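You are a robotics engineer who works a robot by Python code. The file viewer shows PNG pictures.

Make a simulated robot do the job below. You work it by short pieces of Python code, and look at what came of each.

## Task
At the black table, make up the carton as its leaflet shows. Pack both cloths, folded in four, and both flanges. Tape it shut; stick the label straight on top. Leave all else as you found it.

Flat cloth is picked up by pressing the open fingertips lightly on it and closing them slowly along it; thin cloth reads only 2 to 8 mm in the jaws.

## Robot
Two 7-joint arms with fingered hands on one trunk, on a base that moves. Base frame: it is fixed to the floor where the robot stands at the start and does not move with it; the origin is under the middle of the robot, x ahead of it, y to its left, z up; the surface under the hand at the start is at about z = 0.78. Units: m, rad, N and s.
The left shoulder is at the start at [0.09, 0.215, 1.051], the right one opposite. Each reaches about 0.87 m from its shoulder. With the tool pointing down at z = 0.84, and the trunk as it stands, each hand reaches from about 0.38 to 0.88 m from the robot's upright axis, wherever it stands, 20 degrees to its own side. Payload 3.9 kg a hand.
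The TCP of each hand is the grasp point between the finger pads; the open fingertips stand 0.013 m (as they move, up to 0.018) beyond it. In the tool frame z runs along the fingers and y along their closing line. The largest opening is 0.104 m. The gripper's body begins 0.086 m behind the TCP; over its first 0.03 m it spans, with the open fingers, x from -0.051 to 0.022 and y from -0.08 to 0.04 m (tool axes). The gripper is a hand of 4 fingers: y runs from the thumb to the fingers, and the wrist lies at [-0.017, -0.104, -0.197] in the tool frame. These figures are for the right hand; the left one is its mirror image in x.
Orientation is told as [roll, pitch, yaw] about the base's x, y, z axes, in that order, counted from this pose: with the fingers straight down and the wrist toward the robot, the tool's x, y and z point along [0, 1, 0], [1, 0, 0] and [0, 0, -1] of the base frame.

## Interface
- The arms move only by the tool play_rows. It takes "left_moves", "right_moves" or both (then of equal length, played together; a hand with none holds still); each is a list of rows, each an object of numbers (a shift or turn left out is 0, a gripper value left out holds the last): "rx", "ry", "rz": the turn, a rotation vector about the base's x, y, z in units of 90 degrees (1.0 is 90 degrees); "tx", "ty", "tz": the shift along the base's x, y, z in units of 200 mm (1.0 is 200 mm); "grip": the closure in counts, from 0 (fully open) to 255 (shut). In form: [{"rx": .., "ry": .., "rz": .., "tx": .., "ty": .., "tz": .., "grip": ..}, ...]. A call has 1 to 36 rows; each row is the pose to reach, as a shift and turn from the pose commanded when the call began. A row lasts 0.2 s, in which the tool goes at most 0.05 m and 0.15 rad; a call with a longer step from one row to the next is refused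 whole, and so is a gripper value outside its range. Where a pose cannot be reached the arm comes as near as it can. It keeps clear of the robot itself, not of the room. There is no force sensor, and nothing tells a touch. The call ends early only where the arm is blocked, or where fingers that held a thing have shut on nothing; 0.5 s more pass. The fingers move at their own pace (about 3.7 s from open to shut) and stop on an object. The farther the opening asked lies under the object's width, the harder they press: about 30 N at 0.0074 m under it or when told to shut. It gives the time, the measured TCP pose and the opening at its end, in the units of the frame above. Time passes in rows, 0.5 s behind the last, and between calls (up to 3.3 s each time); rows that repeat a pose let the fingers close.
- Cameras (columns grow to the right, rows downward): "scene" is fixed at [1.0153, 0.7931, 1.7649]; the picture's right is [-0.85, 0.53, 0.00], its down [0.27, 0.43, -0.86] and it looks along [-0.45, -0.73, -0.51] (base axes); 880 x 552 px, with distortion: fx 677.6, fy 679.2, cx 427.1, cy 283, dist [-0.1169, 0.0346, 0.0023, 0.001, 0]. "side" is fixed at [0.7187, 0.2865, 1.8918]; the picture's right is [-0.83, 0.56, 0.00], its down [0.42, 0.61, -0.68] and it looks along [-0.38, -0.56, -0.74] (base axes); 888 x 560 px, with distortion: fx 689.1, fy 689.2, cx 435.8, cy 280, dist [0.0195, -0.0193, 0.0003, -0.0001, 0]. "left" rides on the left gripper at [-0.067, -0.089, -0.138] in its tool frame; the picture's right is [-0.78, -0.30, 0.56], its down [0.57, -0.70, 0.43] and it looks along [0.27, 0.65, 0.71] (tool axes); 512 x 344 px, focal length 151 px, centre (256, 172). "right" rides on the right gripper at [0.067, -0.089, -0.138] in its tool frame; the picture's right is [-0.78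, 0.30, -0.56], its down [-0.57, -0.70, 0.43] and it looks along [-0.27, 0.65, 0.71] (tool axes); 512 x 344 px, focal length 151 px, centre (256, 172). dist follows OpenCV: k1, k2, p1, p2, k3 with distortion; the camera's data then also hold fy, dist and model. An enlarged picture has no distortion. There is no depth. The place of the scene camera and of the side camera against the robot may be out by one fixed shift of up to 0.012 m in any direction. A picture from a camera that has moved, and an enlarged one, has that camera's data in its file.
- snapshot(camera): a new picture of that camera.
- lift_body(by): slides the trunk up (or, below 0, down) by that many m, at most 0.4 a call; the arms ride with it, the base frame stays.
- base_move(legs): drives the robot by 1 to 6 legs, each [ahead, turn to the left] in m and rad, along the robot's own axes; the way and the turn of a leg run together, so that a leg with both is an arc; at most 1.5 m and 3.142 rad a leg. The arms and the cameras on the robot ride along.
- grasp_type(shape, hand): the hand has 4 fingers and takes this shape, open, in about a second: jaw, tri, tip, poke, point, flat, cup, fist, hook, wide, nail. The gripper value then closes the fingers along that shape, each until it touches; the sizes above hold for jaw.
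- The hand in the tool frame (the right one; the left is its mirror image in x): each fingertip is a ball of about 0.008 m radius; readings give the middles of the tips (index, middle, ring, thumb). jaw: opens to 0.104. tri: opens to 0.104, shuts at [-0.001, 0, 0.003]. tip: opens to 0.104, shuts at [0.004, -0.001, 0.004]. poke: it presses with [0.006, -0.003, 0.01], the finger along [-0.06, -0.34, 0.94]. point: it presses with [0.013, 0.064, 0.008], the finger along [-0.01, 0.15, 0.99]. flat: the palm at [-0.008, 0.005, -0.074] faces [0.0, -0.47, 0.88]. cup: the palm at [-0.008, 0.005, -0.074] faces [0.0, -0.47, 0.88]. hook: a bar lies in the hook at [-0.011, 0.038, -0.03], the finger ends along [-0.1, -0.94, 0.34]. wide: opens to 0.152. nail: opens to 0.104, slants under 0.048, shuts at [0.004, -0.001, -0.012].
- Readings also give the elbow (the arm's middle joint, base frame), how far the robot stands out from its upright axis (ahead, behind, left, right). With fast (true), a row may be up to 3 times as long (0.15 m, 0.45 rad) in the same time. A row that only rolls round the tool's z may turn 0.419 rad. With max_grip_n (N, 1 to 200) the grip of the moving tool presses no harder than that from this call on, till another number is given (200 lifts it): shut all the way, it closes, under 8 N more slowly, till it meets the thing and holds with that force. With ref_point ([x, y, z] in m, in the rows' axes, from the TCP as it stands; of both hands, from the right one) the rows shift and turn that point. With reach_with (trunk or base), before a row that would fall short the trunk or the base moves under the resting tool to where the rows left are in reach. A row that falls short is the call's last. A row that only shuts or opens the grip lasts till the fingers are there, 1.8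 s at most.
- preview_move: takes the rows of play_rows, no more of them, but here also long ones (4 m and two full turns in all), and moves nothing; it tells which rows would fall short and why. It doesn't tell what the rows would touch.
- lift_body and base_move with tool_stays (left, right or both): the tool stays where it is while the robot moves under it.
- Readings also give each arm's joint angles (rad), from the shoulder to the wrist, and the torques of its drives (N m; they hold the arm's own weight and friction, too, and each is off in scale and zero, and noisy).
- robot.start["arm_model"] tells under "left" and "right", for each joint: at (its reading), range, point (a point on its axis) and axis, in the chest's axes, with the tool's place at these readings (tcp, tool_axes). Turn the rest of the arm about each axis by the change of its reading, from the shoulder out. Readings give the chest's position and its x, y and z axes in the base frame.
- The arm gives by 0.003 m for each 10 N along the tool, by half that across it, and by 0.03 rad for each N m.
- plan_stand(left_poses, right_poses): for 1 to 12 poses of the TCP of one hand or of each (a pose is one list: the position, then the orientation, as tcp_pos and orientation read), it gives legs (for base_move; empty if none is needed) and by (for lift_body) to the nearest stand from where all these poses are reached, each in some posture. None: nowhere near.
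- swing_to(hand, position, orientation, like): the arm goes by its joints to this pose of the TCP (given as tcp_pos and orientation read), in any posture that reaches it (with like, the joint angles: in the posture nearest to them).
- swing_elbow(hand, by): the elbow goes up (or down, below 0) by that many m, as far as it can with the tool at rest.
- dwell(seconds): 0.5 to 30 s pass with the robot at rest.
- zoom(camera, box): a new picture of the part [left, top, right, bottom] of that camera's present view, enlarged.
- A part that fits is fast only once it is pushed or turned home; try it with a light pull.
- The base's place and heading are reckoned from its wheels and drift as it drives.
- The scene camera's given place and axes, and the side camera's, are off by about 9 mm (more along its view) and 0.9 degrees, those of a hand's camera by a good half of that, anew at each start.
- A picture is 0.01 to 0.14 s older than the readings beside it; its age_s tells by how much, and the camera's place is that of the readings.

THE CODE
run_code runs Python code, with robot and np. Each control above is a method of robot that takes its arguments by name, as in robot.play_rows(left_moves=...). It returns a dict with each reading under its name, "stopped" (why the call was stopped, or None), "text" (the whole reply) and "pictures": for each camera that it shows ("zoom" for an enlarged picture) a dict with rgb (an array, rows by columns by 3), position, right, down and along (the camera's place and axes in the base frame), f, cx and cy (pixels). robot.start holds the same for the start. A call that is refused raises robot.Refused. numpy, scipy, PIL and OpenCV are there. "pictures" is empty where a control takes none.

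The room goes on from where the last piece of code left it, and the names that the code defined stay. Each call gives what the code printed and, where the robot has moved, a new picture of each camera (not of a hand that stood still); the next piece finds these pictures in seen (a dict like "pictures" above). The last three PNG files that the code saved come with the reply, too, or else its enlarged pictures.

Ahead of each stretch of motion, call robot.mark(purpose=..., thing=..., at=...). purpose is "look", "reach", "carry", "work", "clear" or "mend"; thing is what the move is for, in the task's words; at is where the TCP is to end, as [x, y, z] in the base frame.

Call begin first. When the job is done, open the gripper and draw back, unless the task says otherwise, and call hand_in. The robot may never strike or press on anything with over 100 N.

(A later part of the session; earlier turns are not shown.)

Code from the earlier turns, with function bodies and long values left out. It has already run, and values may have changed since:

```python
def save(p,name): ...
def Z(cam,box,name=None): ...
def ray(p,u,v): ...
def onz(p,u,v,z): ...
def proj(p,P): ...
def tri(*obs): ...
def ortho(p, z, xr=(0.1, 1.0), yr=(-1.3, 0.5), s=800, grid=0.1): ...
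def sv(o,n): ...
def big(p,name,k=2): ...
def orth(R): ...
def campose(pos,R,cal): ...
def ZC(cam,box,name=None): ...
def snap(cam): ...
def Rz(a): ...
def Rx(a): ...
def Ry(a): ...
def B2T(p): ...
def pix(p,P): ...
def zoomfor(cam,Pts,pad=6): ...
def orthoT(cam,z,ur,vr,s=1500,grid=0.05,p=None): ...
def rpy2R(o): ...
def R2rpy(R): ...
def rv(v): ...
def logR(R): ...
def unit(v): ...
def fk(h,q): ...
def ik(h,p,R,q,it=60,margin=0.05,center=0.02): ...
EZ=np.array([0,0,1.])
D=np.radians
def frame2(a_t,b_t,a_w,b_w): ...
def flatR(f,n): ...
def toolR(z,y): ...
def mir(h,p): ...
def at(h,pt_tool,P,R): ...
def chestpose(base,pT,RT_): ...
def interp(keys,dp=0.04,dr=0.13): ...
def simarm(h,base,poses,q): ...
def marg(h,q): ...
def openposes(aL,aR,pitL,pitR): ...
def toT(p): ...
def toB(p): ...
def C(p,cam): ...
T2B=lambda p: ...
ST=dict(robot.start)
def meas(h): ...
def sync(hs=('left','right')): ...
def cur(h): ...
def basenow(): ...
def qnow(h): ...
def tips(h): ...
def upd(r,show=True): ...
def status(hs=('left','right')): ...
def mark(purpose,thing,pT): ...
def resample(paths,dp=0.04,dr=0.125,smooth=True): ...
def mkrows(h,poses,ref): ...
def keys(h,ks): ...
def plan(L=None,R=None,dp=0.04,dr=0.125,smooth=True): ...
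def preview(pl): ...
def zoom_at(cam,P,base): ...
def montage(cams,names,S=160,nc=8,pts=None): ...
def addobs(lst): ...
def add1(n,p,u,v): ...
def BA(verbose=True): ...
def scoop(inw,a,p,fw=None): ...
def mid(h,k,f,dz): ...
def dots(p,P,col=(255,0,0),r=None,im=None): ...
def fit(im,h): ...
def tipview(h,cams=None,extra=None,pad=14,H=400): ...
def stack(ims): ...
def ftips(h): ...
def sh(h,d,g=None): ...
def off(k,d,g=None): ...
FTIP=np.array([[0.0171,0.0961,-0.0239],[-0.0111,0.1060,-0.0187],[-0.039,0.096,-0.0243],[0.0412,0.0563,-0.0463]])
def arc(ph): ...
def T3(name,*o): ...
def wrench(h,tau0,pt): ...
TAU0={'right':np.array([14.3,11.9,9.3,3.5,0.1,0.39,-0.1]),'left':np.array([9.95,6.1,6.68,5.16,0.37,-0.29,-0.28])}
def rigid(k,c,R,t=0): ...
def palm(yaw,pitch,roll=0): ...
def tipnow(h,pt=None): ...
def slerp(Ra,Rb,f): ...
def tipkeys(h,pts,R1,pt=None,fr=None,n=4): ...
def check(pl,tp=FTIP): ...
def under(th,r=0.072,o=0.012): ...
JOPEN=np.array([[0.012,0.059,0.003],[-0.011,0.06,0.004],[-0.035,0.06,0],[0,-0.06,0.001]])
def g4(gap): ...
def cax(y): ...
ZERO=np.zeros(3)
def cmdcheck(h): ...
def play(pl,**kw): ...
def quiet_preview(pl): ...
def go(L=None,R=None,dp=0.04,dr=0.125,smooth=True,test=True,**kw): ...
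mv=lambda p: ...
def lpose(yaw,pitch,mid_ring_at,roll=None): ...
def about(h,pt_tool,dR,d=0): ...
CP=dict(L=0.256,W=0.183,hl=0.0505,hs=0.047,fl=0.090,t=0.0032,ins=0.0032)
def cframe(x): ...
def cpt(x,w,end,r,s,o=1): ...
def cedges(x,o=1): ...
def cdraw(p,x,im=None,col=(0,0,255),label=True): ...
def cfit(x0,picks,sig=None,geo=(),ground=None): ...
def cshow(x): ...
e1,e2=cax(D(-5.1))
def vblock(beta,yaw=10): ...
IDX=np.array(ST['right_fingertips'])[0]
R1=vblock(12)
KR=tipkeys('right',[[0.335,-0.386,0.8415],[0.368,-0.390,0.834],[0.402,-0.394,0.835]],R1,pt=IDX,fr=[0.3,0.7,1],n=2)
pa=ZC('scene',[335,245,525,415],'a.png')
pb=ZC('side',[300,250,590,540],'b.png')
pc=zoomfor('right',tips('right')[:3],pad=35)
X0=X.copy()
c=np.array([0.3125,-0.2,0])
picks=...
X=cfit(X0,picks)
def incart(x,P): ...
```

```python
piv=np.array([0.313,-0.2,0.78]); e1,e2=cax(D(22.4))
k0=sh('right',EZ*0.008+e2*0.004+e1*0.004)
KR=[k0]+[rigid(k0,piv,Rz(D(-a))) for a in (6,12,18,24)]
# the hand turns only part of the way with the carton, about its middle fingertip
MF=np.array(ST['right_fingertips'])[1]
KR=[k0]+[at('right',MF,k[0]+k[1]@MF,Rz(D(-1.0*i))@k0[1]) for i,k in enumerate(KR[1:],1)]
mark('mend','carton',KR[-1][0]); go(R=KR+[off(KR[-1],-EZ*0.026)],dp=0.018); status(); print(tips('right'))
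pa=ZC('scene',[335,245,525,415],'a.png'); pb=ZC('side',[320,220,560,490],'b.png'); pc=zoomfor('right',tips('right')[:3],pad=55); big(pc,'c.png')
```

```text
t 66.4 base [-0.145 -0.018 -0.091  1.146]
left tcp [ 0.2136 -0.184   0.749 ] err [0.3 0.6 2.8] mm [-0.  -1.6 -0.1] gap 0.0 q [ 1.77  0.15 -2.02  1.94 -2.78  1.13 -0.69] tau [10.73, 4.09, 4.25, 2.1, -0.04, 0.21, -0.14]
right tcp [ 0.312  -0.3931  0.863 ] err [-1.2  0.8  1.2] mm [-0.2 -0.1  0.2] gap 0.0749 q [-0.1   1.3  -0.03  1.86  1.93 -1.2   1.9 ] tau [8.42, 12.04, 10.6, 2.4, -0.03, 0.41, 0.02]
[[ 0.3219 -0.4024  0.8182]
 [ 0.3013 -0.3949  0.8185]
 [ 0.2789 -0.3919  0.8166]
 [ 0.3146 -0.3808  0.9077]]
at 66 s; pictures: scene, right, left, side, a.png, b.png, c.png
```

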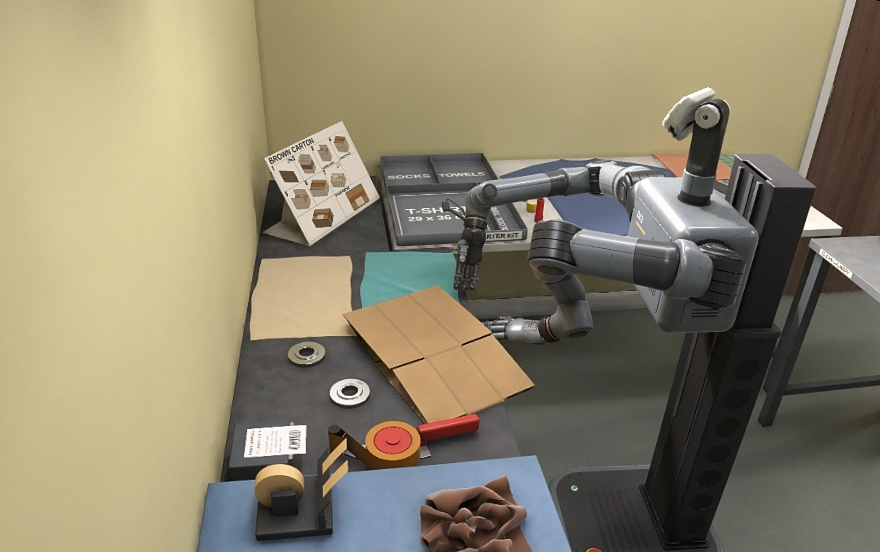

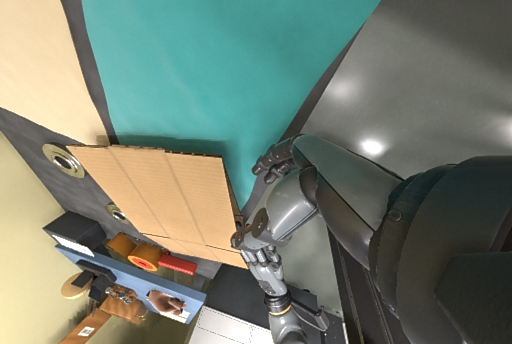

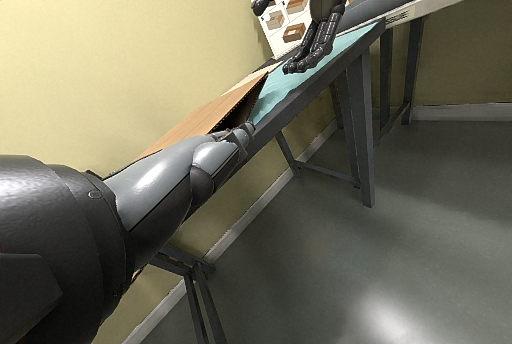

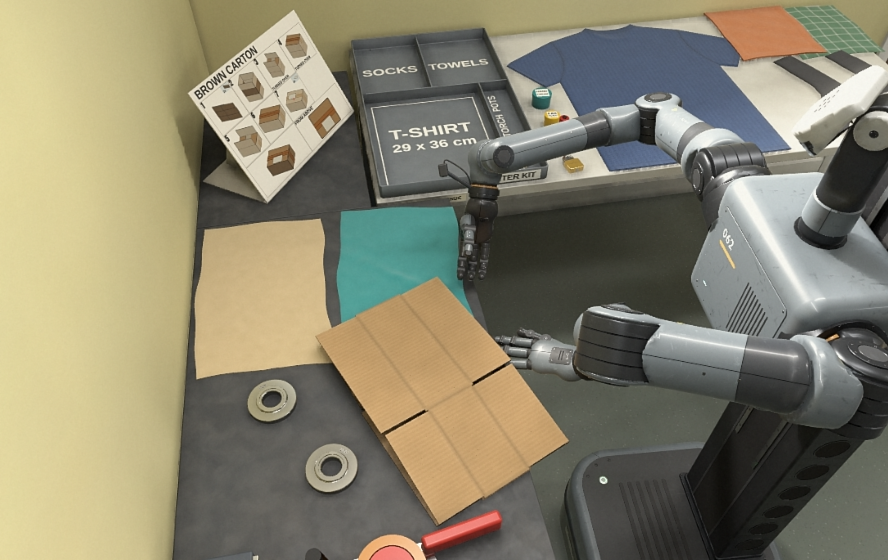

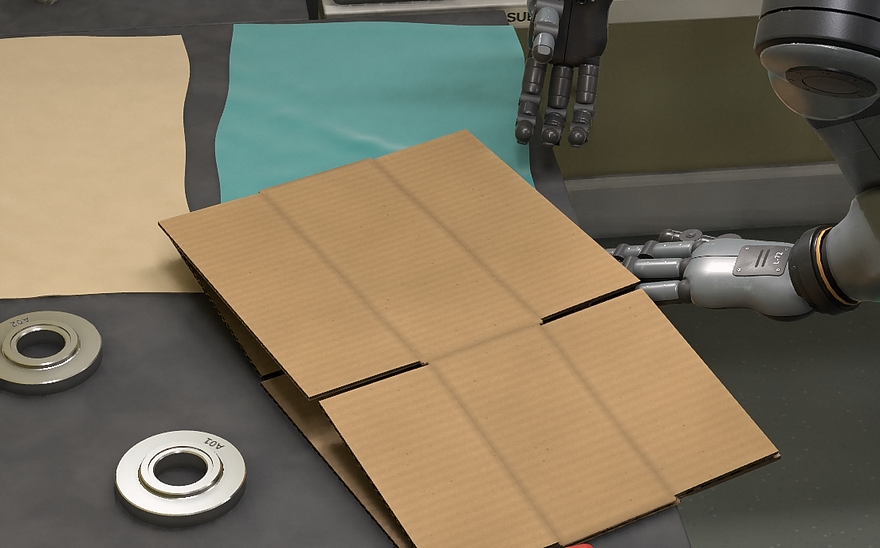

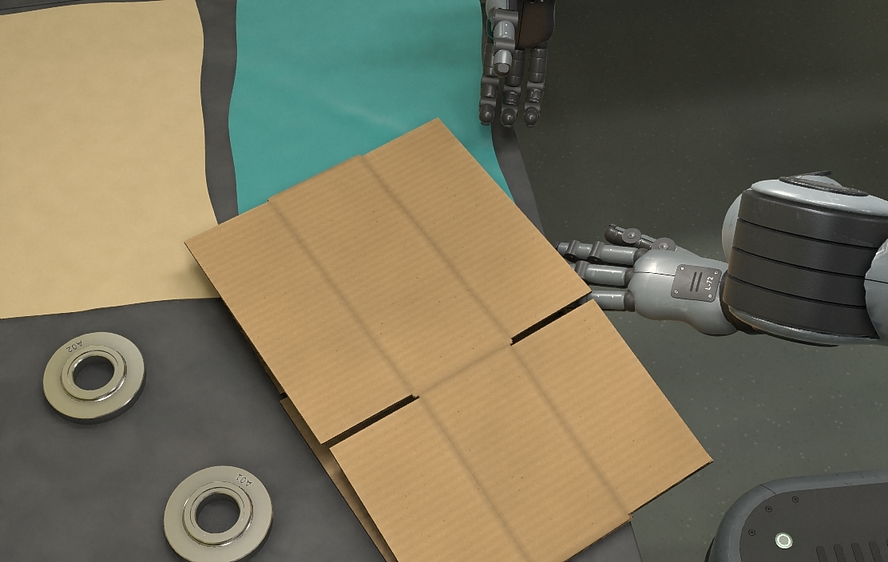

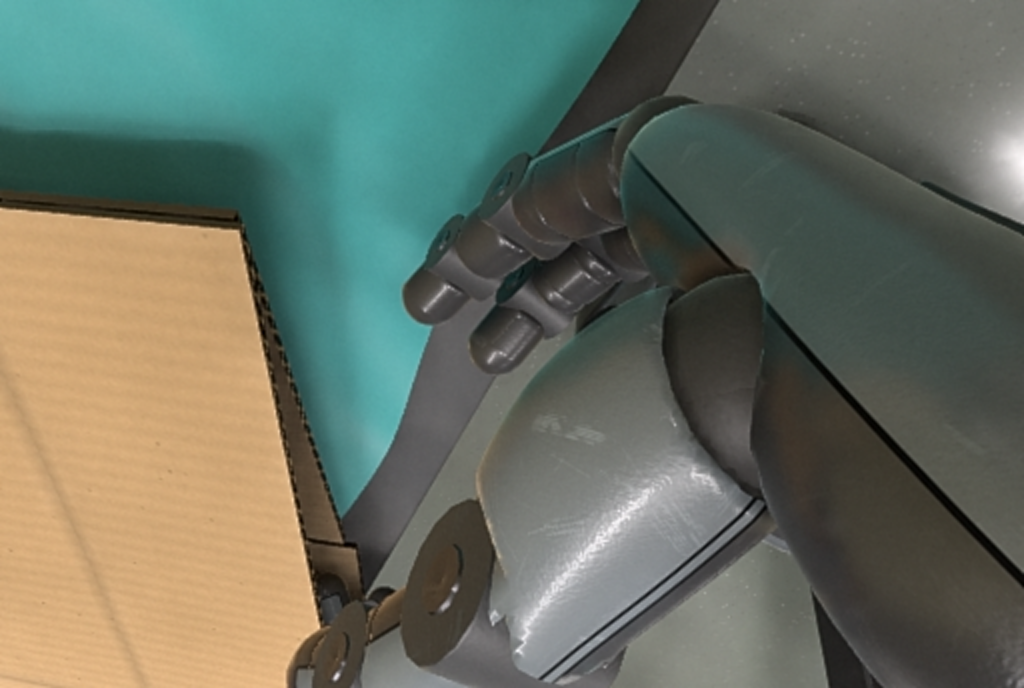

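```python
X[7:]=0
picks=[(pa,158,222,(2,'F',1,0)),(pa,465,129,(2,'N',1,0)),(pa,309,396,(2,'F',1,1)),(pa,640,281,(2,'N',1,1)),(pa,319,401,(3,'F',1,0)),(pa,640,289,(3,'N',1,0)),(pa,779,454,(3,'N',1,1)),(pa,261,381,(0,'F',1,1,0)),(pa,259,191,(2,'F',-1,0)),(pa,373,157,(2,'N',-1,0)),
(pb,184,243,(2,'F',1,0)),(pb,438,118,(2,'N',1,0)),(pb,321,443,(2,'F',1,1)),(pb,591,292,(2,'N',1,1)),(pb,329,447,(3,'F',1,0)),(pb,591,299,(3,'N',1,0)),(pb,711,460,(3,'N',1,1)),(pb,280,401,(0,'F',1,1,0)),(pb,268,201,(2,'F',-1,0)),(pb,362,155,(2,'N',-1,0)),
(pc,239/2,229/2,(2,'N',1,0)),(pc,357/2,548/2,(0,'N',1,1,0))]
X=cfit(X,picks,sig=np.r_[[0.1]*3,[0.5]*3,0.5,[0.03]*8],ground=[(0,'F',0,0),(0,'F',0,1),(0,'N',0,1)])
Cc=(cpt(X,1,'N',-1,1,0)+cpt(X,1,'F',-1,1,0))/2; e2=-rv(X[3:6])[:,2]; e2[2]=0; e2=unit(e2); e1=np.cross(EZ,e2); print(Cc,e1,e2)
for yw in (30,38,45):
    Rw=vblock(14,yw); pw=Cc-e2*0.012+e1*0.017; pw[2]=Cc[2]+0.008
    K=[(pw-unit(Rw[:,2]*[1,1,0])*0.05,Rw),(pw,Rw)]
    pl=plan(R=K); print(yw,quiet_preview(pl)[:200]); check(pl,JOPEN*[1,0.55,1])
```

```text
res [0.5 2.  0.7 0.7 0.8 1.8 0.4 1.  0.4 3.  1.2 0.4 0.8 2.9 1.  2.1 1.1 1.1 3.  3.9 2.2 2.2]
centre [ 0.4204 -0.1492  0.8011] x [ 0.3821 -0.9241  0.0016] z [-0.9241 -0.3821 -0.0049] phi 11.6 N [-1.9  0.  -1.2 -0.1] F [ 2.6 -0.  -0.4 -1.1]
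[ 0.5032 -0.3497  0.8196] [-0.3821  0.9241  0.    ] [0.9241 0.3821 0.    ]
30 every row is in reach
right fingertips at the last pose, as now bent (base frame): [[0.321, -0.519, 0.786], [0.302, -0.508, 0.783], [0.28, -0.5, 0.78], [0.311, -0.492, 0.873]]
right ikerr 0.0 q [ 0.71  0.83 -0.49  1.08  1.7  -1.38  1.61] elbow [ 0.0883 -0.4427  1.0219] wrist [ 0.4316 -0.5034  0.968 ] min z elbow/wrist 1.022 0.968
[[ 0.5008 -0.3443  0.7969]
 [ 0.4783 -0.3408  0.7934]
 [ 0.4541 -0.3418  0.7913]
 [ 0.4827 -0.3302  0.8594]]
38 every row is in reach
right fingertips at the last pose, as now bent (base frame): [[0.32, -0.521, 0.786], [0.303, -0.507, 0.783], [0.283, -0.497, 0.779], [0.311, -0.493, 0.873]]
right ikerr 0.0 q [ 0.59  0.88 -0.44  1.26  1.67 -1.25  1.77] elbow [ 0.0577 -0.4575  1.0094] wrist [ 0.4054 -0.4961  0.9638] min z elbow/wrist 1.009 0.964
[[ 0.5009 -0.346   0.7973]
 [ 0.4792 -0.3394  0.7931]
 [ 0.4551 -0.3372  0.7903]
 [ 0.4828 -0.3302  0.8594]]
45 every row is in reach
right fingertips at the last pose, as now bent (base frame): [[0.32, -0.522, 0.787], [0.304, -0.507, 0.783], [0.285, -0.494, 0.779], [0.312, -0.493, 0.873]]
right ikerr 0.0 q [ 0.49  0.91 -0.42  1.4   1.63 -1.12  1.9 ] elbow [ 0.0338 -0.4665  1.0016] wrist [ 0.3836 -0.4868  0.9596] min z elbow/wrist 1.002 0.96
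[[ 0.5007 -0.3475  0.7976]
 [ 0.4801 -0.3383  0.793 ]
 [ 0.4566 -0.3332  0.7895]
 [ 0.4829 -0.3303  0.8594]]
at 66 s; pictures: scene, side
```

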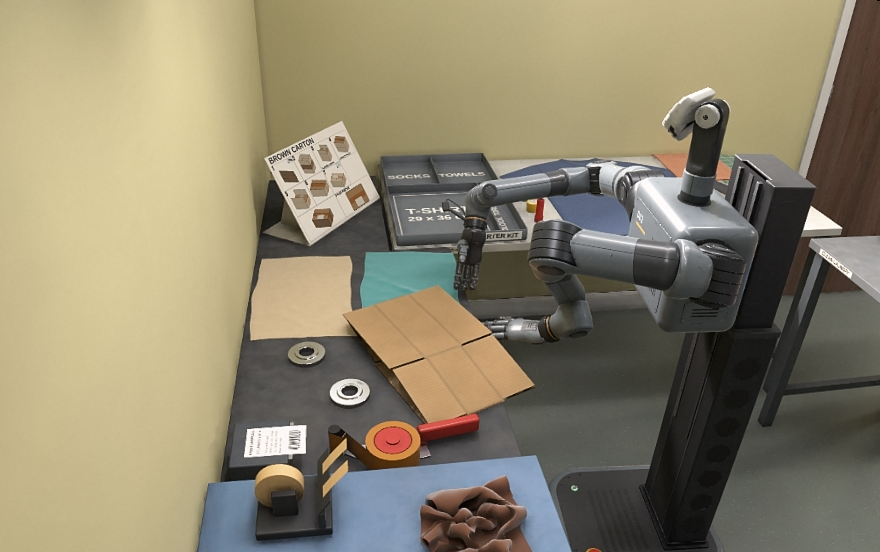

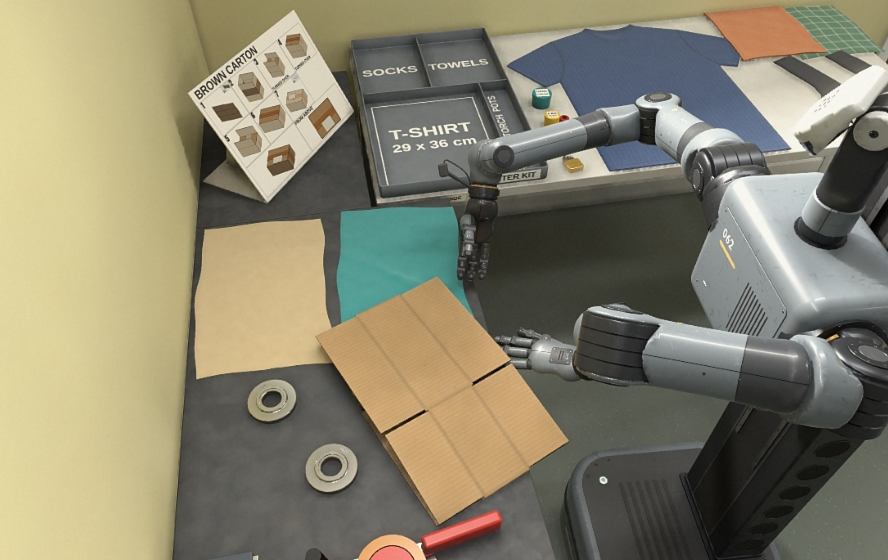

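```python
def hz(yaw,beta):
    """tool z toward yaw (deg from +u), pitched down by beta, thumb above, x level"""
    d=np.array([np.cos(D(yaw)),np.sin(D(yaw)),0]); return toolR(d*np.cos(D(beta))-EZ*np.sin(D(beta)),-EZ*np.cos(D(beta))-d*np.sin(D(beta)))
Rw=hz(112.5-28,17); pw=Cc-e2*0.008+e1*0.020; pw[2]=0.8265
dw=unit(Rw[:,2]*[1,1,0])
KR=tipkeys('right',[pw-dw*0.085-e2*0.06+EZ*0.02,pw-dw*0.05+EZ*0.002],Rw,pt=ZERO,fr=[0.6,1],n=3)
KR=[k+(g4(0.04),) for k in KR]
mark('reach','carton',pw); go(R=KR,dp=0.03); print(tips('right'))
go(R=[(pw,Rw)],dp=0.015); print(tips('right'))
pc=zoomfor('right',tips('right'),pad=45); big(pc,'c.png')
```

```text
[[ 0.4907 -0.3877  0.8034]
 [ 0.4713 -0.3866  0.8031]
 [ 0.4496 -0.3883  0.8035]
 [ 0.4826 -0.3717  0.8561]]
[[ 0.4956 -0.3375  0.8018]
 [ 0.4758 -0.3363  0.8006]
 [ 0.4546 -0.3379  0.8019]
 [ 0.4881 -0.3215  0.8555]]
at 70 s; pictures: scene, right, side, c.png
```

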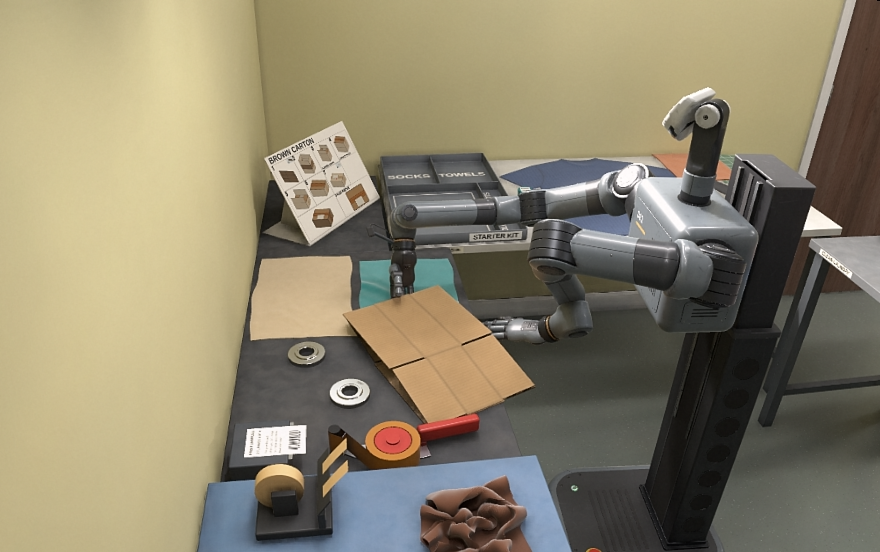

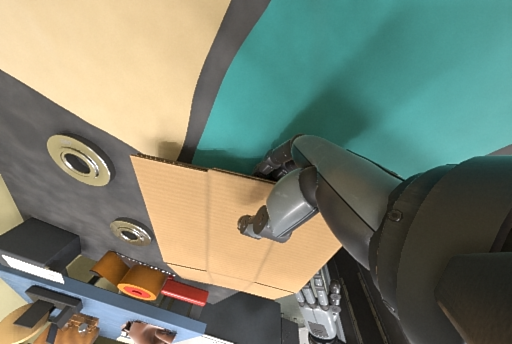

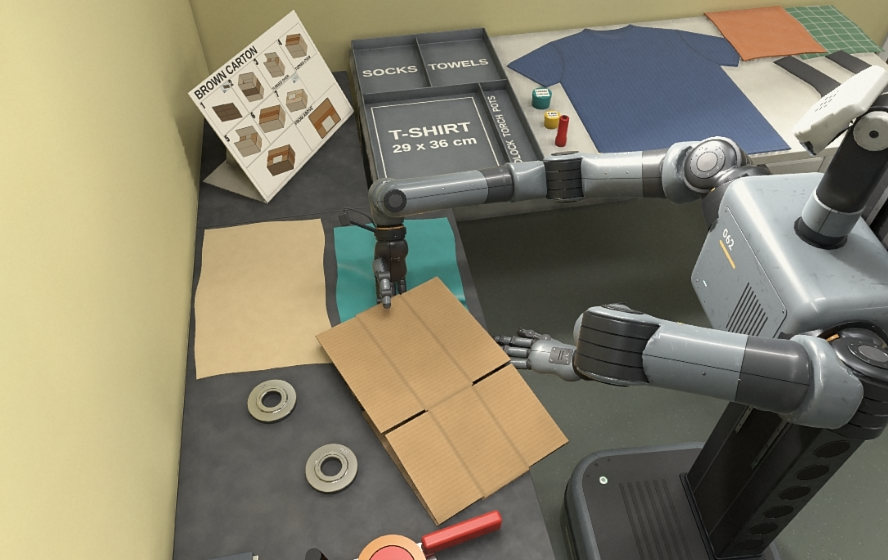

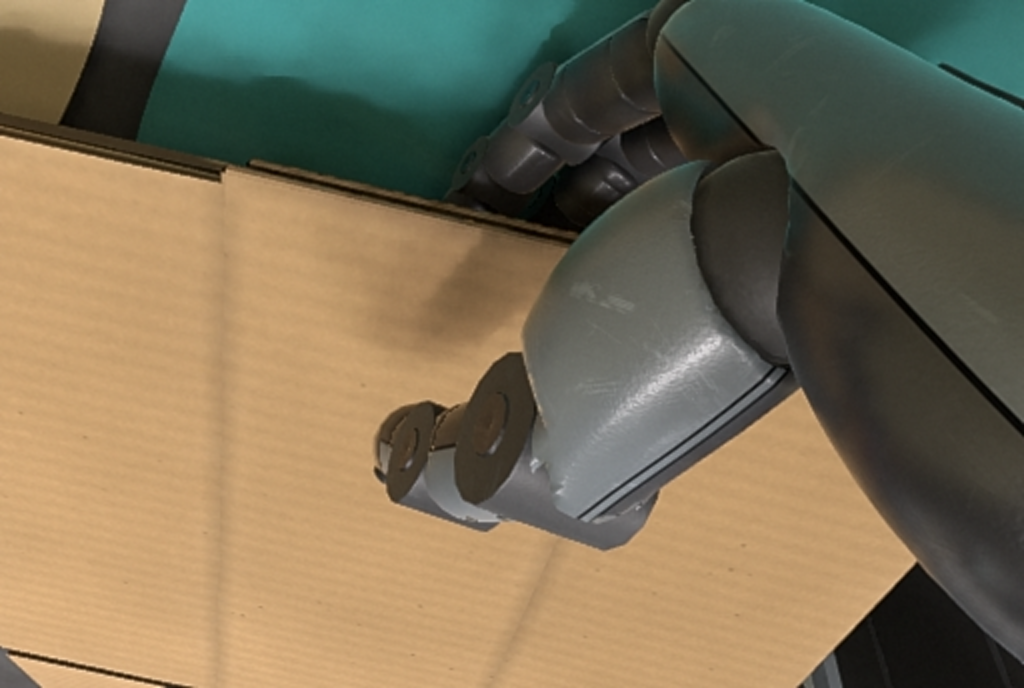

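```python
Dv0=(cpt(X,0,'N',-1,1,0)+cpt(X,0,'F',-1,1,0))/2; Dv0[2]=0.7835; e10,e20=e1.copy(),e2.copy()
def pinchpt(ph,dyaw,dep=0.02,o2=-0.008):
    w1=-e10*np.cos(D(ph))+EZ*np.sin(D(ph)); bis=unit(e10-w1)
    P=Dv0+CP['W']*w1+bis*dep+e20*o2
    return piv+Rz(D(dyaw))@(P-piv)
print(pinchpt(11.6,0),pw)
mark('work','carton',pinchpt(55,-22))
go(R=[(pw+EZ*0.002,Rw,255)],max_grip_n=10)
KR=[(pinchpt(ph,dy)+EZ*0.002,hz(84.5+dy*0.25,17+(ph-15)*0.25)) for ph,dy in ((19,0),(23,-5),(28,-11),(33,-17),(39,-22),(47,-22),(55,-22))]
go(R=KR,dp=0.02); status(); print(ST['right_fingertips'])
pa=ZC('scene',[335,225,525,415],'a.png'); pb=ZC('side',[320,200,560,490],'b.png')
```

```text
[ 0.4883 -0.3343  0.8178] [ 0.4881 -0.3343  0.8265]
t 74.0 base [-0.145 -0.018 -0.093  1.146]
left tcp [ 0.2127 -0.1848  0.7497] err [-0.5 -0.2  3.5] mm [-0.1 -2.1 -0.4] gap 0.0 q [ 1.77  0.15 -2.02  1.95 -2.78  1.14 -0.69] tau [10.8, 4.11, 2.8, 1.65, 0.25, 0.3, 0.02]
right tcp [ 0.4237 -0.3206  0.9267] err [-1.  -1.5  2.6] mm [-0.1 -0.8 -0. ] gap 0.0154 q [ 0.61  1.11 -0.42  1.71  1.62 -1.53  2.2 ] tau [15.28, 7.33, 8.92, 3.69, 0.59, -0.14, 0.01]
[[0.0086, 0.0176, 0.0038], [-0.0115, 0.0255, 0.005], [-0.0319, 0.0317, 0.0001], [-0.0011, -0.0127, 0.0042]]
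at 74 s; pictures: scene, right, side, a.png, b.png
```

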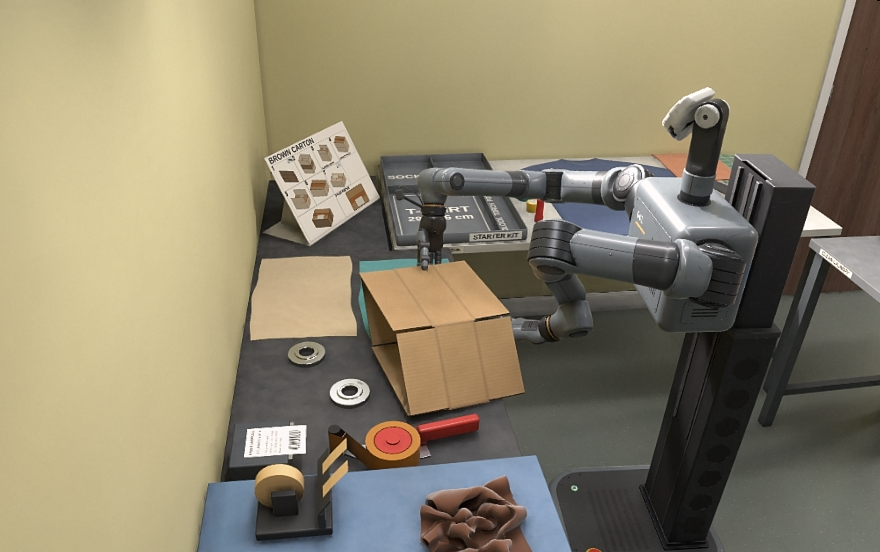

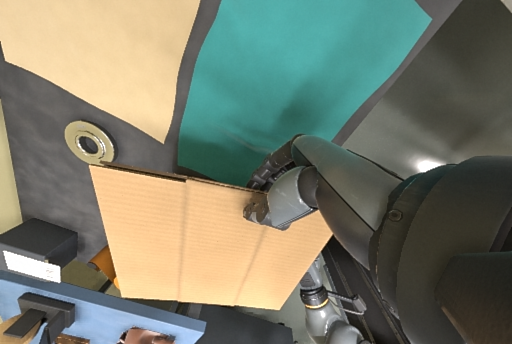

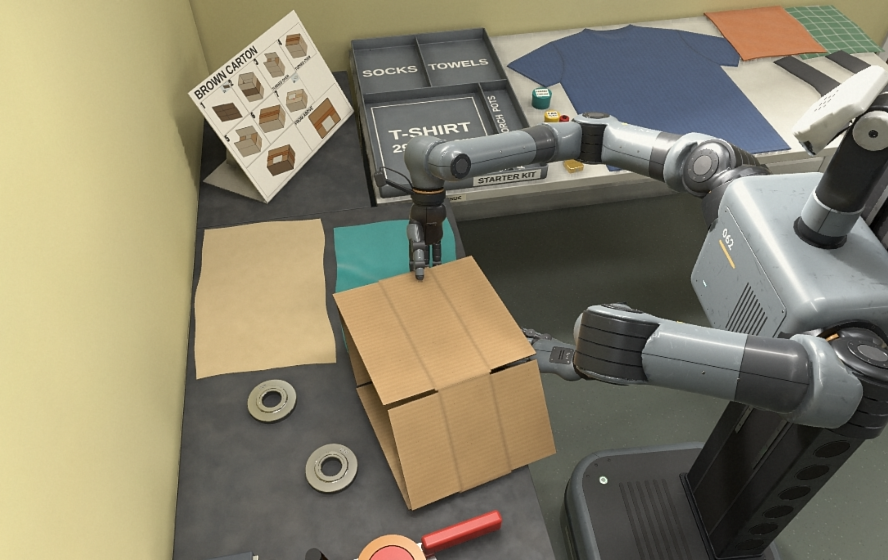

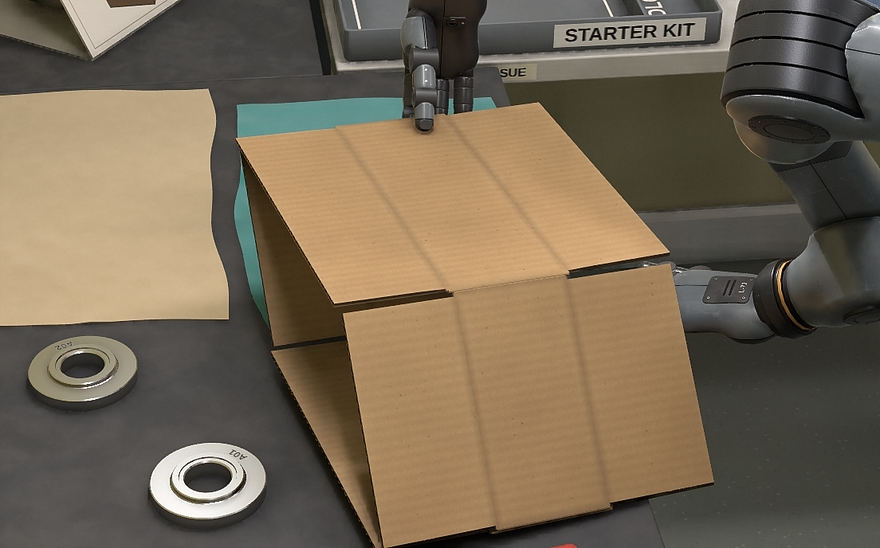

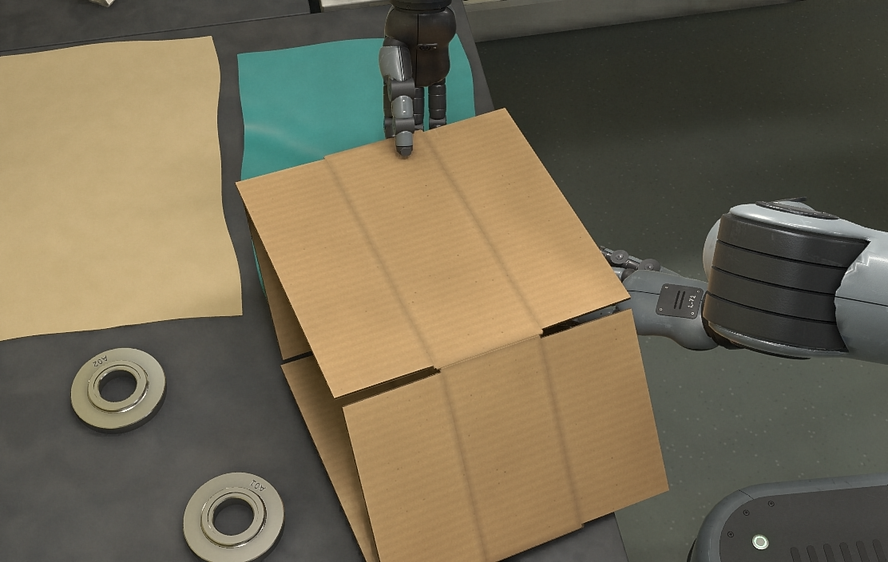

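```python
def cinit(centre,xdir,zdir,phi,N=(0,0,0,0),F=(0,0,0,0)):
    return np.r_[centre,logR(frame2([1,0,0],[0,0,1],xdir,zdir)),D(phi),D(np.array(N,float)),D(np.array(F,float))]
a1,a2=cax(D(10)); X0=cinit([0.43,-0.14,0.86],-a1,-a2,55)
picks=[(pa,236,140,(2,'F',1,0)),(pa,539,102,(2,'N',1,0)),(pa,333,302,(2,'F',1,1)),(pa,669,252,(2,'N',1,1)),(pa,343,313,(3,'F',1,0)),(pa,670,264,(3,'N',1,0)),(pa,714,484,(3,'N',1,1)),(pa,272,352,(0,'F',1,1,0)),(pa,335,127,(2,'F',-1,0)),
(pb,236,183,(2,'F',1,0)),(pb,505,108,(2,'N',1,0)),(pb,333,397,(2,'F',1,1)),(pb,630,297,(2,'N',1,1)),(pb,342,406,(3,'F',1,0)),(pb,631,309,(3,'N',1,0)),(pb,668,489,(3,'N',1,1)),(pb,281,364,(0,'F',1,1,0)),(pb,324,156,(2,'F',-1,0))]
X=cfit(X0,picks,sig=np.r_[[0.1]*3,[0.5]*3,0.5,[0.1]*8])
for k in [(0,'N',0,0),(0,'N',0,1),(0,'F',0,0),(0,'F',0,1),(0,'N',1,1),(0,'N',1,0),(0,'F',1,0),(1,'N',-1,1),(1,'F',-1,1)]: print(k,cpt(X,*k))
print(incart(X,tips('left'))); print(incart(X,tips('right')))
sv(fit(cdraw(snap('left'),X),688),'a.png')
```

```text
res [0.8 1.4 1.6 0.2 0.8 0.5 1.2 1.1 0.6 0.3 0.3 0.8 2.  1.1 1.  0.9 1.2 0.7]
centre [ 0.4118 -0.1424  0.8554] x [ 0.2309 -0.9728  0.0166] z [-0.97   -0.2315 -0.0737] phi 49.1 N [-0.   0.  -1.3 -2. ] F [ 2.7  0.  -0.5 -1.9]
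(0, 'N', 0, 0) [0.3252 0.0249 0.7774]
(0, 'N', 0, 1) [ 0.3829 -0.2184  0.7815]
(0, 'F', 0, 0) [0.4243 0.0485 0.7849]
(0, 'F', 0, 1) [ 0.482  -0.1947  0.7891]
(0, 'N', 1, 1) [ 0.2961 -0.2391  0.7749]
(0, 'N', 1, 0) [0.2384 0.0041 0.7708]
(0, 'F', 1, 0) [0.5107 0.0692 0.7956]
(1, 'N', -1, 1) [ 0.4045 -0.3383  0.9211]
(1, 'F', -1, 1) [ 0.4967 -0.3163  0.9281]
[[0.2476 0.0231 0.1486]
 [0.2357 0.0131 0.1232]
 [0.2086 0.0088 0.1121]
 [0.2336 0.0405 0.1952]]
[[0.3724 0.1208 0.0196]
 [0.3663 0.1144 0.0393]
 [0.3644 0.1125 0.061 ]
 [0.3558 0.1479 0.0209]]
at 74 s; pictures: a.png
```

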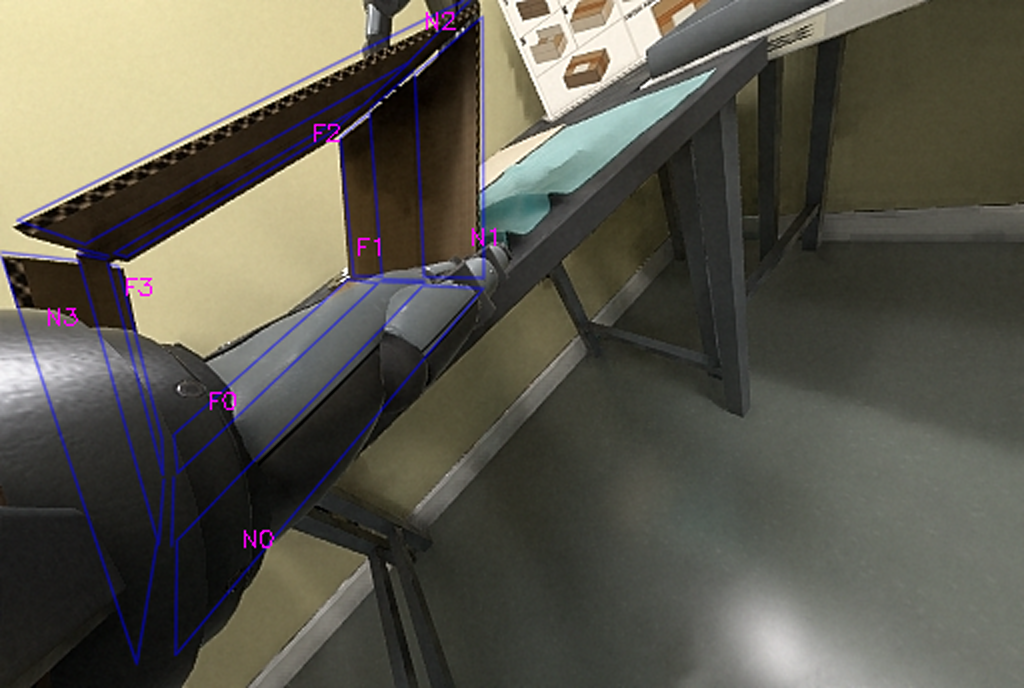

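```python
e1,e2=cax(D(13.4)); Dv=(cpt(X,0,'N',-1,1,0)+cpt(X,0,'F',-1,1,0))/2
p0,R0_=cur('right')
KR=[(Dv+rv(e2*D(-a))@(p0-Dv),rv(e2*D(-a*0.2))@Rz(D(a*0.3))@R0_) for a in (5,10,14)]
print(KR[-1][0]-p0)
mark('work','carton',KR[-1][0]); go(R=KR,dp=0.015)
k=cur('right'); go(R=[(k[0]-e1*0.012+e2*0.003-EZ*0.004,k[1],0)],max_grip_n=30)
go(R=[cur('right')+(0,)]); status(); print(tips('right'))
pa=ZC('scene',[335,225,535,425],'a.png'); pb=ZC('side',[320,220,570,520],'b.png')
```

```text
[-0.0083  0.0349  0.0212]
t 77.5 base [-0.145 -0.018 -0.093  1.146]
left tcp [ 0.2135 -0.1843  0.7493] err [0.2 0.3 3.1] mm [-0.  -1.6 -0.2] gap 0.0 q [ 1.77  0.15 -2.02  1.94 -2.78  1.13 -0.69] tau [10.13, 3.23, 3.56, 1.62, 0.02, 0.34, -0.06]
right tcp [ 0.4214 -0.2947  0.9428] err [-0.6  0.4  1.5] mm [-0.2 -0.3  0.1] gap 0.1011 q [ 0.68  1.09 -0.45  1.74  1.6  -1.58  2.22] tau [15.54, 8.21, 10.1, 3.03, -0.12, 0.45, 0.0]
[[ 0.4313 -0.3233  0.8906]
 [ 0.4086 -0.32    0.8881]
 [ 0.3851 -0.3208  0.8895]
 [ 0.4236 -0.2645  0.9939]]
at 77 s; pictures: scene, right, side, a.png, b.png
```

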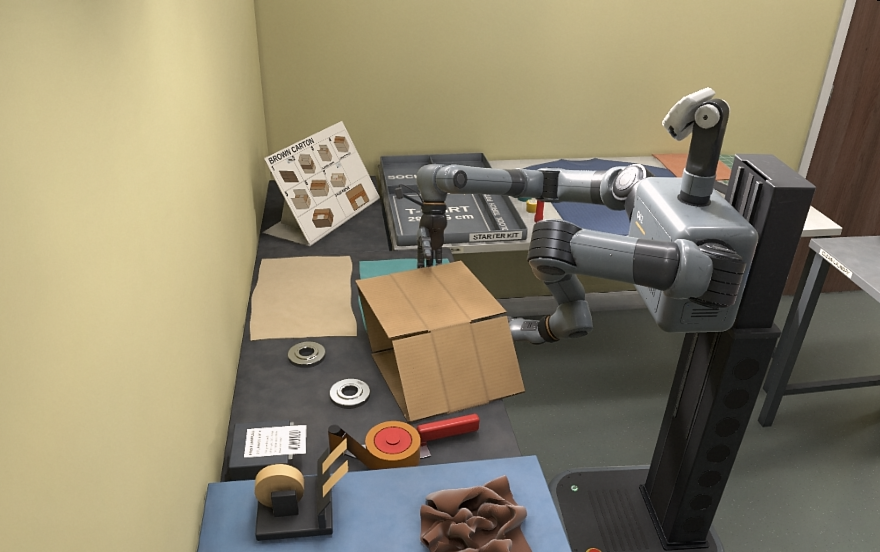

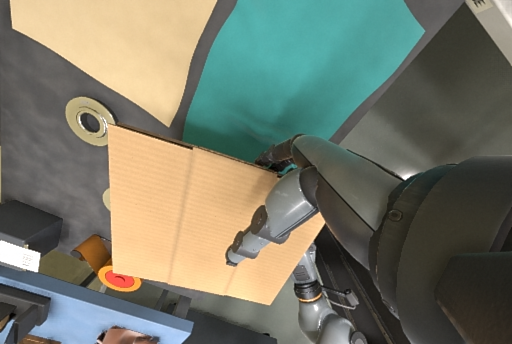

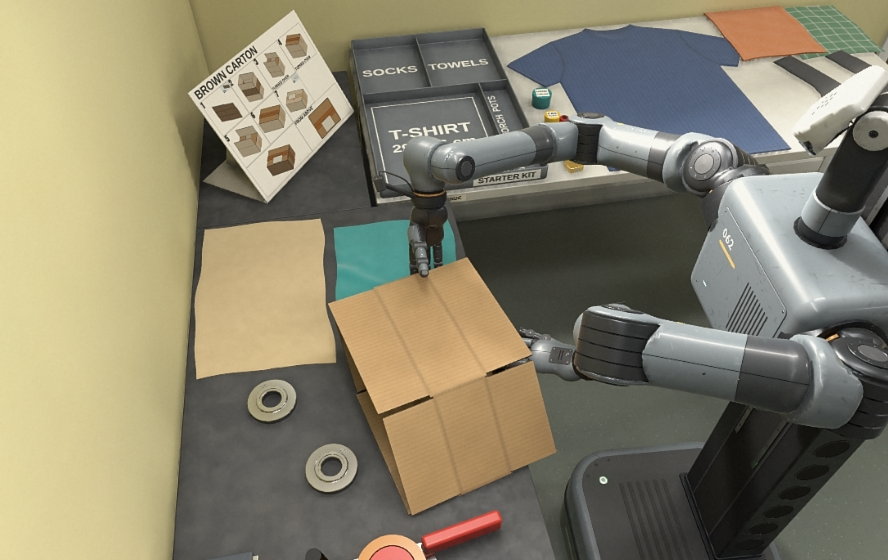

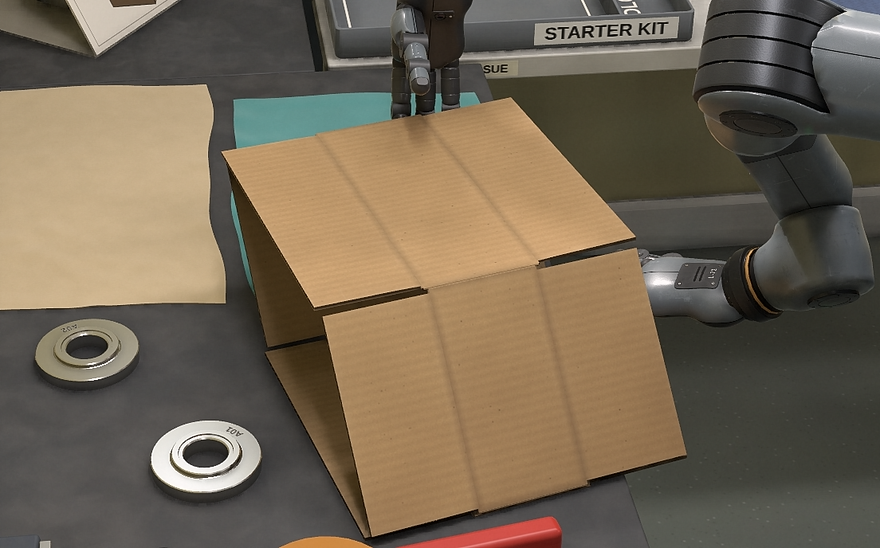

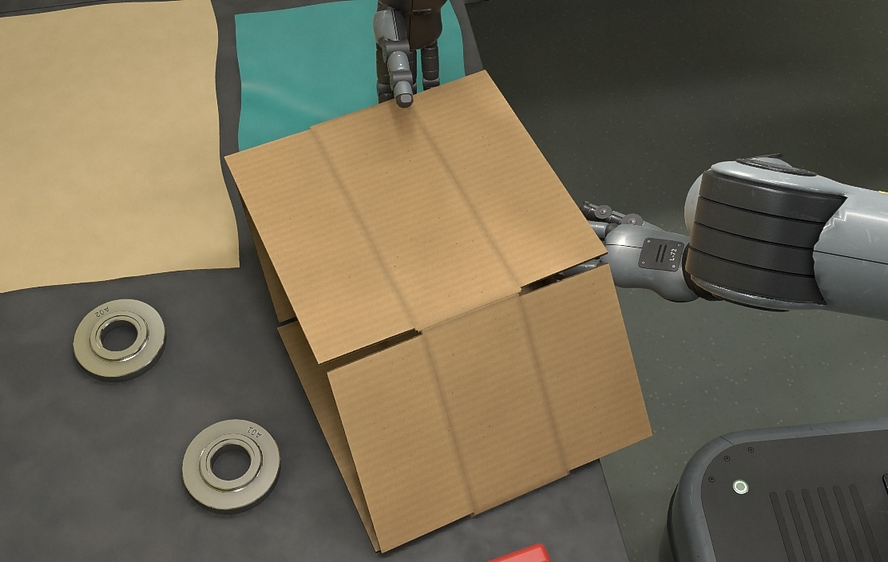

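```python
picks=[(pa,222,152,(2,'F',1,0)),(pa,511,98,(2,'N',1,0)),(pa,314,307,(2,'F',1,1)),(pa,636,236,(2,'N',1,1)),(pa,323,316,(3,'F',1,0)),(pa,636,248,(3,'N',1,0)),(pa,686,455,(3,'N',1,1)),(pa,265,353,(0,'F',1,1,0)),(pa,316,134,(2,'F',-1,0)),(pa,371,535,(3,'F',1,1)),
(pb,224,157,(2,'F',1,0)),(pb,485,70,(2,'N',1,0)),(pb,318,363,(2,'F',1,1)),(pb,607,252,(2,'N',1,1)),(pb,327,373,(3,'F',1,0)),(pb,608,264,(3,'N',1,0)),(pb,652,434,(3,'N',1,1)),(pb,277,329,(0,'F',1,1,0)),(pb,310,127,(2,'F',-1,0)),(pb,382,551,(3,'F',1,1))]
X[7:]=0
X=cfit(X,picks,sig=np.r_[[0.1]*3,[0.5]*3,0.5,[0.05]*8])
for k in [(0,'N',0,0),(0,'N',0,1),(0,'F',0,0),(0,'F',0,1),(0,'N',1,1),(0,'N',1,0),(0,'F',1,0),(1,'N',-1,1),(1,'F',-1,1)]: print(k,cpt(X,*k))
print(incart(X,tips('left'))); T=incart(X,tips('right')); print(T); print('gap to wall',(T[:3,0]-CP['L'])*np.sin(X[6])-T[:3,1]*np.cos(X[6])-0.0032-0.007)
pc=zoomfor('right',tips('right')[:3],pad=35); big(pc,'c.png')
```

```text
res [0.5 0.2 0.5 0.8 0.6 0.9 0.5 0.4 0.9 3.  0.9 0.6 0.7 1.8 0.7 2.1 0.6 0.5 0.5 2. ]
centre [ 0.4169 -0.1376  0.851 ] x [ 0.2367 -0.9716  0.0024] z [-0.9716 -0.2367 -0.0044] phi 51.3 N [-0.  -0.  -0.9 -0.9] F [ 1.7 -0.  -0.5 -1. ]
(0, 'N', 0, 0) [0.3248 0.0265 0.7767]
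(0, 'N', 0, 1) [ 0.384  -0.2164  0.7773]
(0, 'F', 0, 0) [0.424  0.0507 0.7771]
(0, 'F', 0, 1) [ 0.4831 -0.1922  0.7777]
(0, 'N', 1, 1) [ 0.297  -0.2376  0.7769]
(0, 'N', 1, 0) [0.2378 0.0053 0.7763]
(0, 'F', 1, 0) [0.5109 0.0718 0.7802]
(1, 'N', -1, 1) [ 0.4148 -0.3308  0.9196]
(1, 'F', -1, 1) [ 0.5071 -0.3084  0.9201]
[[0.248  0.0195 0.1502]
 [0.2362 0.0109 0.1242]
 [0.2085 0.0069 0.1123]
 [0.2337 0.0337 0.1978]]
[[0.3689 0.1098 0.0298]
 [0.3603 0.1074 0.0511]
 [0.3555 0.1089 0.0741]
 [0.3102 0.2132 0.0229]]
gap to wall [ 0.0085  0.0033 -0.0014]
at 77 s; pictures: c.png
```

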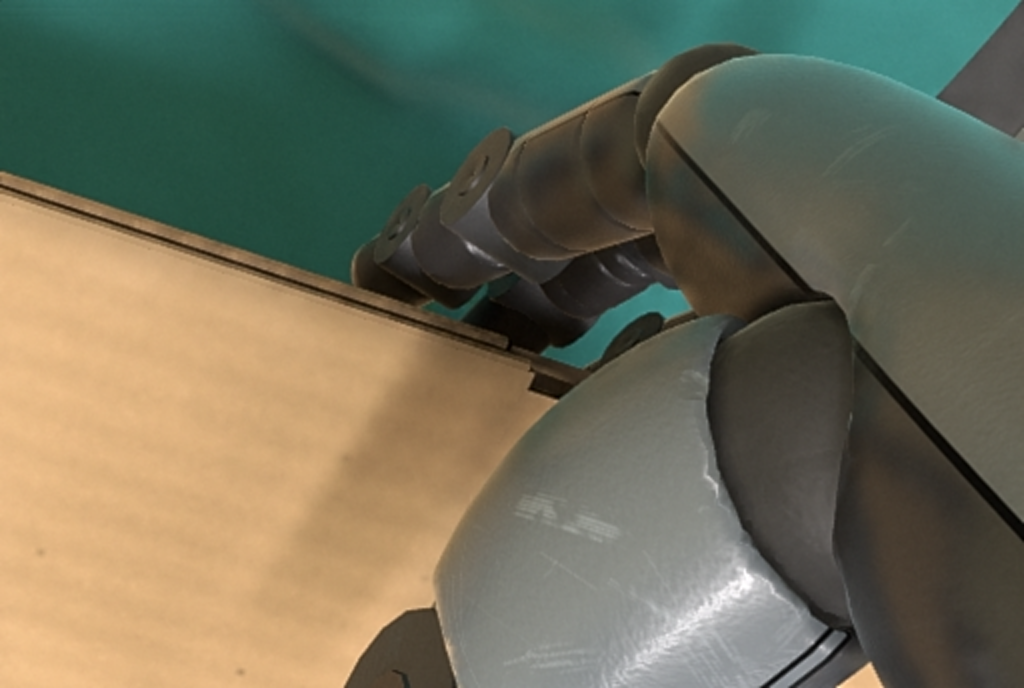

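```python
e1,e2=cax(D(13.7)); Amid=(cpt(X,0,'N',-1,0,0)+cpt(X,0,'F',-1,0,0))/2; Amid[2]=0.7832
Dv=Amid-e1*CP['L']
LT=np.array(ST['left_fingertips']); RL2=palm(-7,19,0)
tg=Amid-e1*0.183-e2*0.012+EZ*0.02
m0=tipnow('left')
KL=tipkeys('left',[m0+EZ*0.022+e2*0.004,(m0+tg)/2+EZ*0.018,tg],RL2,fr=[0.05,0.6,1],n=3)
print(mir('left',FTIP)@RL2.T+KL[-1][0])
def wallpt(ph,s,o,z2=0.0):
    w=-e1*np.cos(D(ph))+EZ*np.sin(D(ph)); n=-e1*np.sin(D(ph))-EZ*np.cos(D(ph)); return Dv+w*s+n*o+e2*z2
JMID=JOPEN[1]
RR2=hz(97,22)
r0=tipnow('right',JMID)
KR=tipkeys('right',[r0-e1*0.012-EZ*0.009,wallpt(44,0.15,0.013,-0.03),wallpt(44,0.15,0.013,-0.012)],RR2,pt=JMID,fr=[0.1,0.6,1],n=3)
mark('reach','carton',KL[-1][0]); go(L=KL,R=KR,dp=0.025); status(); print(tips('left'),tips('right'))
TAU0['left']=np.array(ST['left_joint torques']); TAU0['right']=np.array(ST['right_joint torques'])
sv(cdraw(ZC('scene',[335,225,535,425]),X),'a.png')
```

```text
[[ 0.3912 -0.1654  0.8068]
 [ 0.4052 -0.1387  0.8032]
 [ 0.3979 -0.1097  0.8071]
 [ 0.3457 -0.1841  0.8226]]
t 80.0 base [-0.144 -0.018 -0.091  1.146]
left tcp [ 0.3027 -0.1371  0.7682] err [-0.2  0.2  0.2] mm [ 0.1 -0.3 -0.5] gap 0.0 q [ 1.82  0.23 -2.    1.75 -2.34  1.16 -0.89] tau [14.12, 4.62, 5.42, 1.26, -0.58, 0.94, -0.16]
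right tcp [ 0.4591 -0.3034  0.9366] err [0.1 0.8 1.4] mm [-0.2  0.1  0. ] gap 0.1008 q [ 0.88  0.9  -0.52  1.28  1.67 -1.73  1.8 ] tau [19.2, 7.85, 9.0, 3.31, -0.15, 0.16, -0.06]
[[ 0.391  -0.1656  0.8098]
 [ 0.4052 -0.1398  0.8053]
 [ 0.3988 -0.1111  0.808 ]
 [ 0.3444 -0.1839  0.8229]] [[ 0.4732 -0.3206  0.8823]
 [ 0.4504 -0.3239  0.8791]
 [ 0.4272 -0.3303  0.8815]
 [ 0.4562 -0.2803  0.9912]]
at 80 s; pictures: scene, right, left, side, a.png
```

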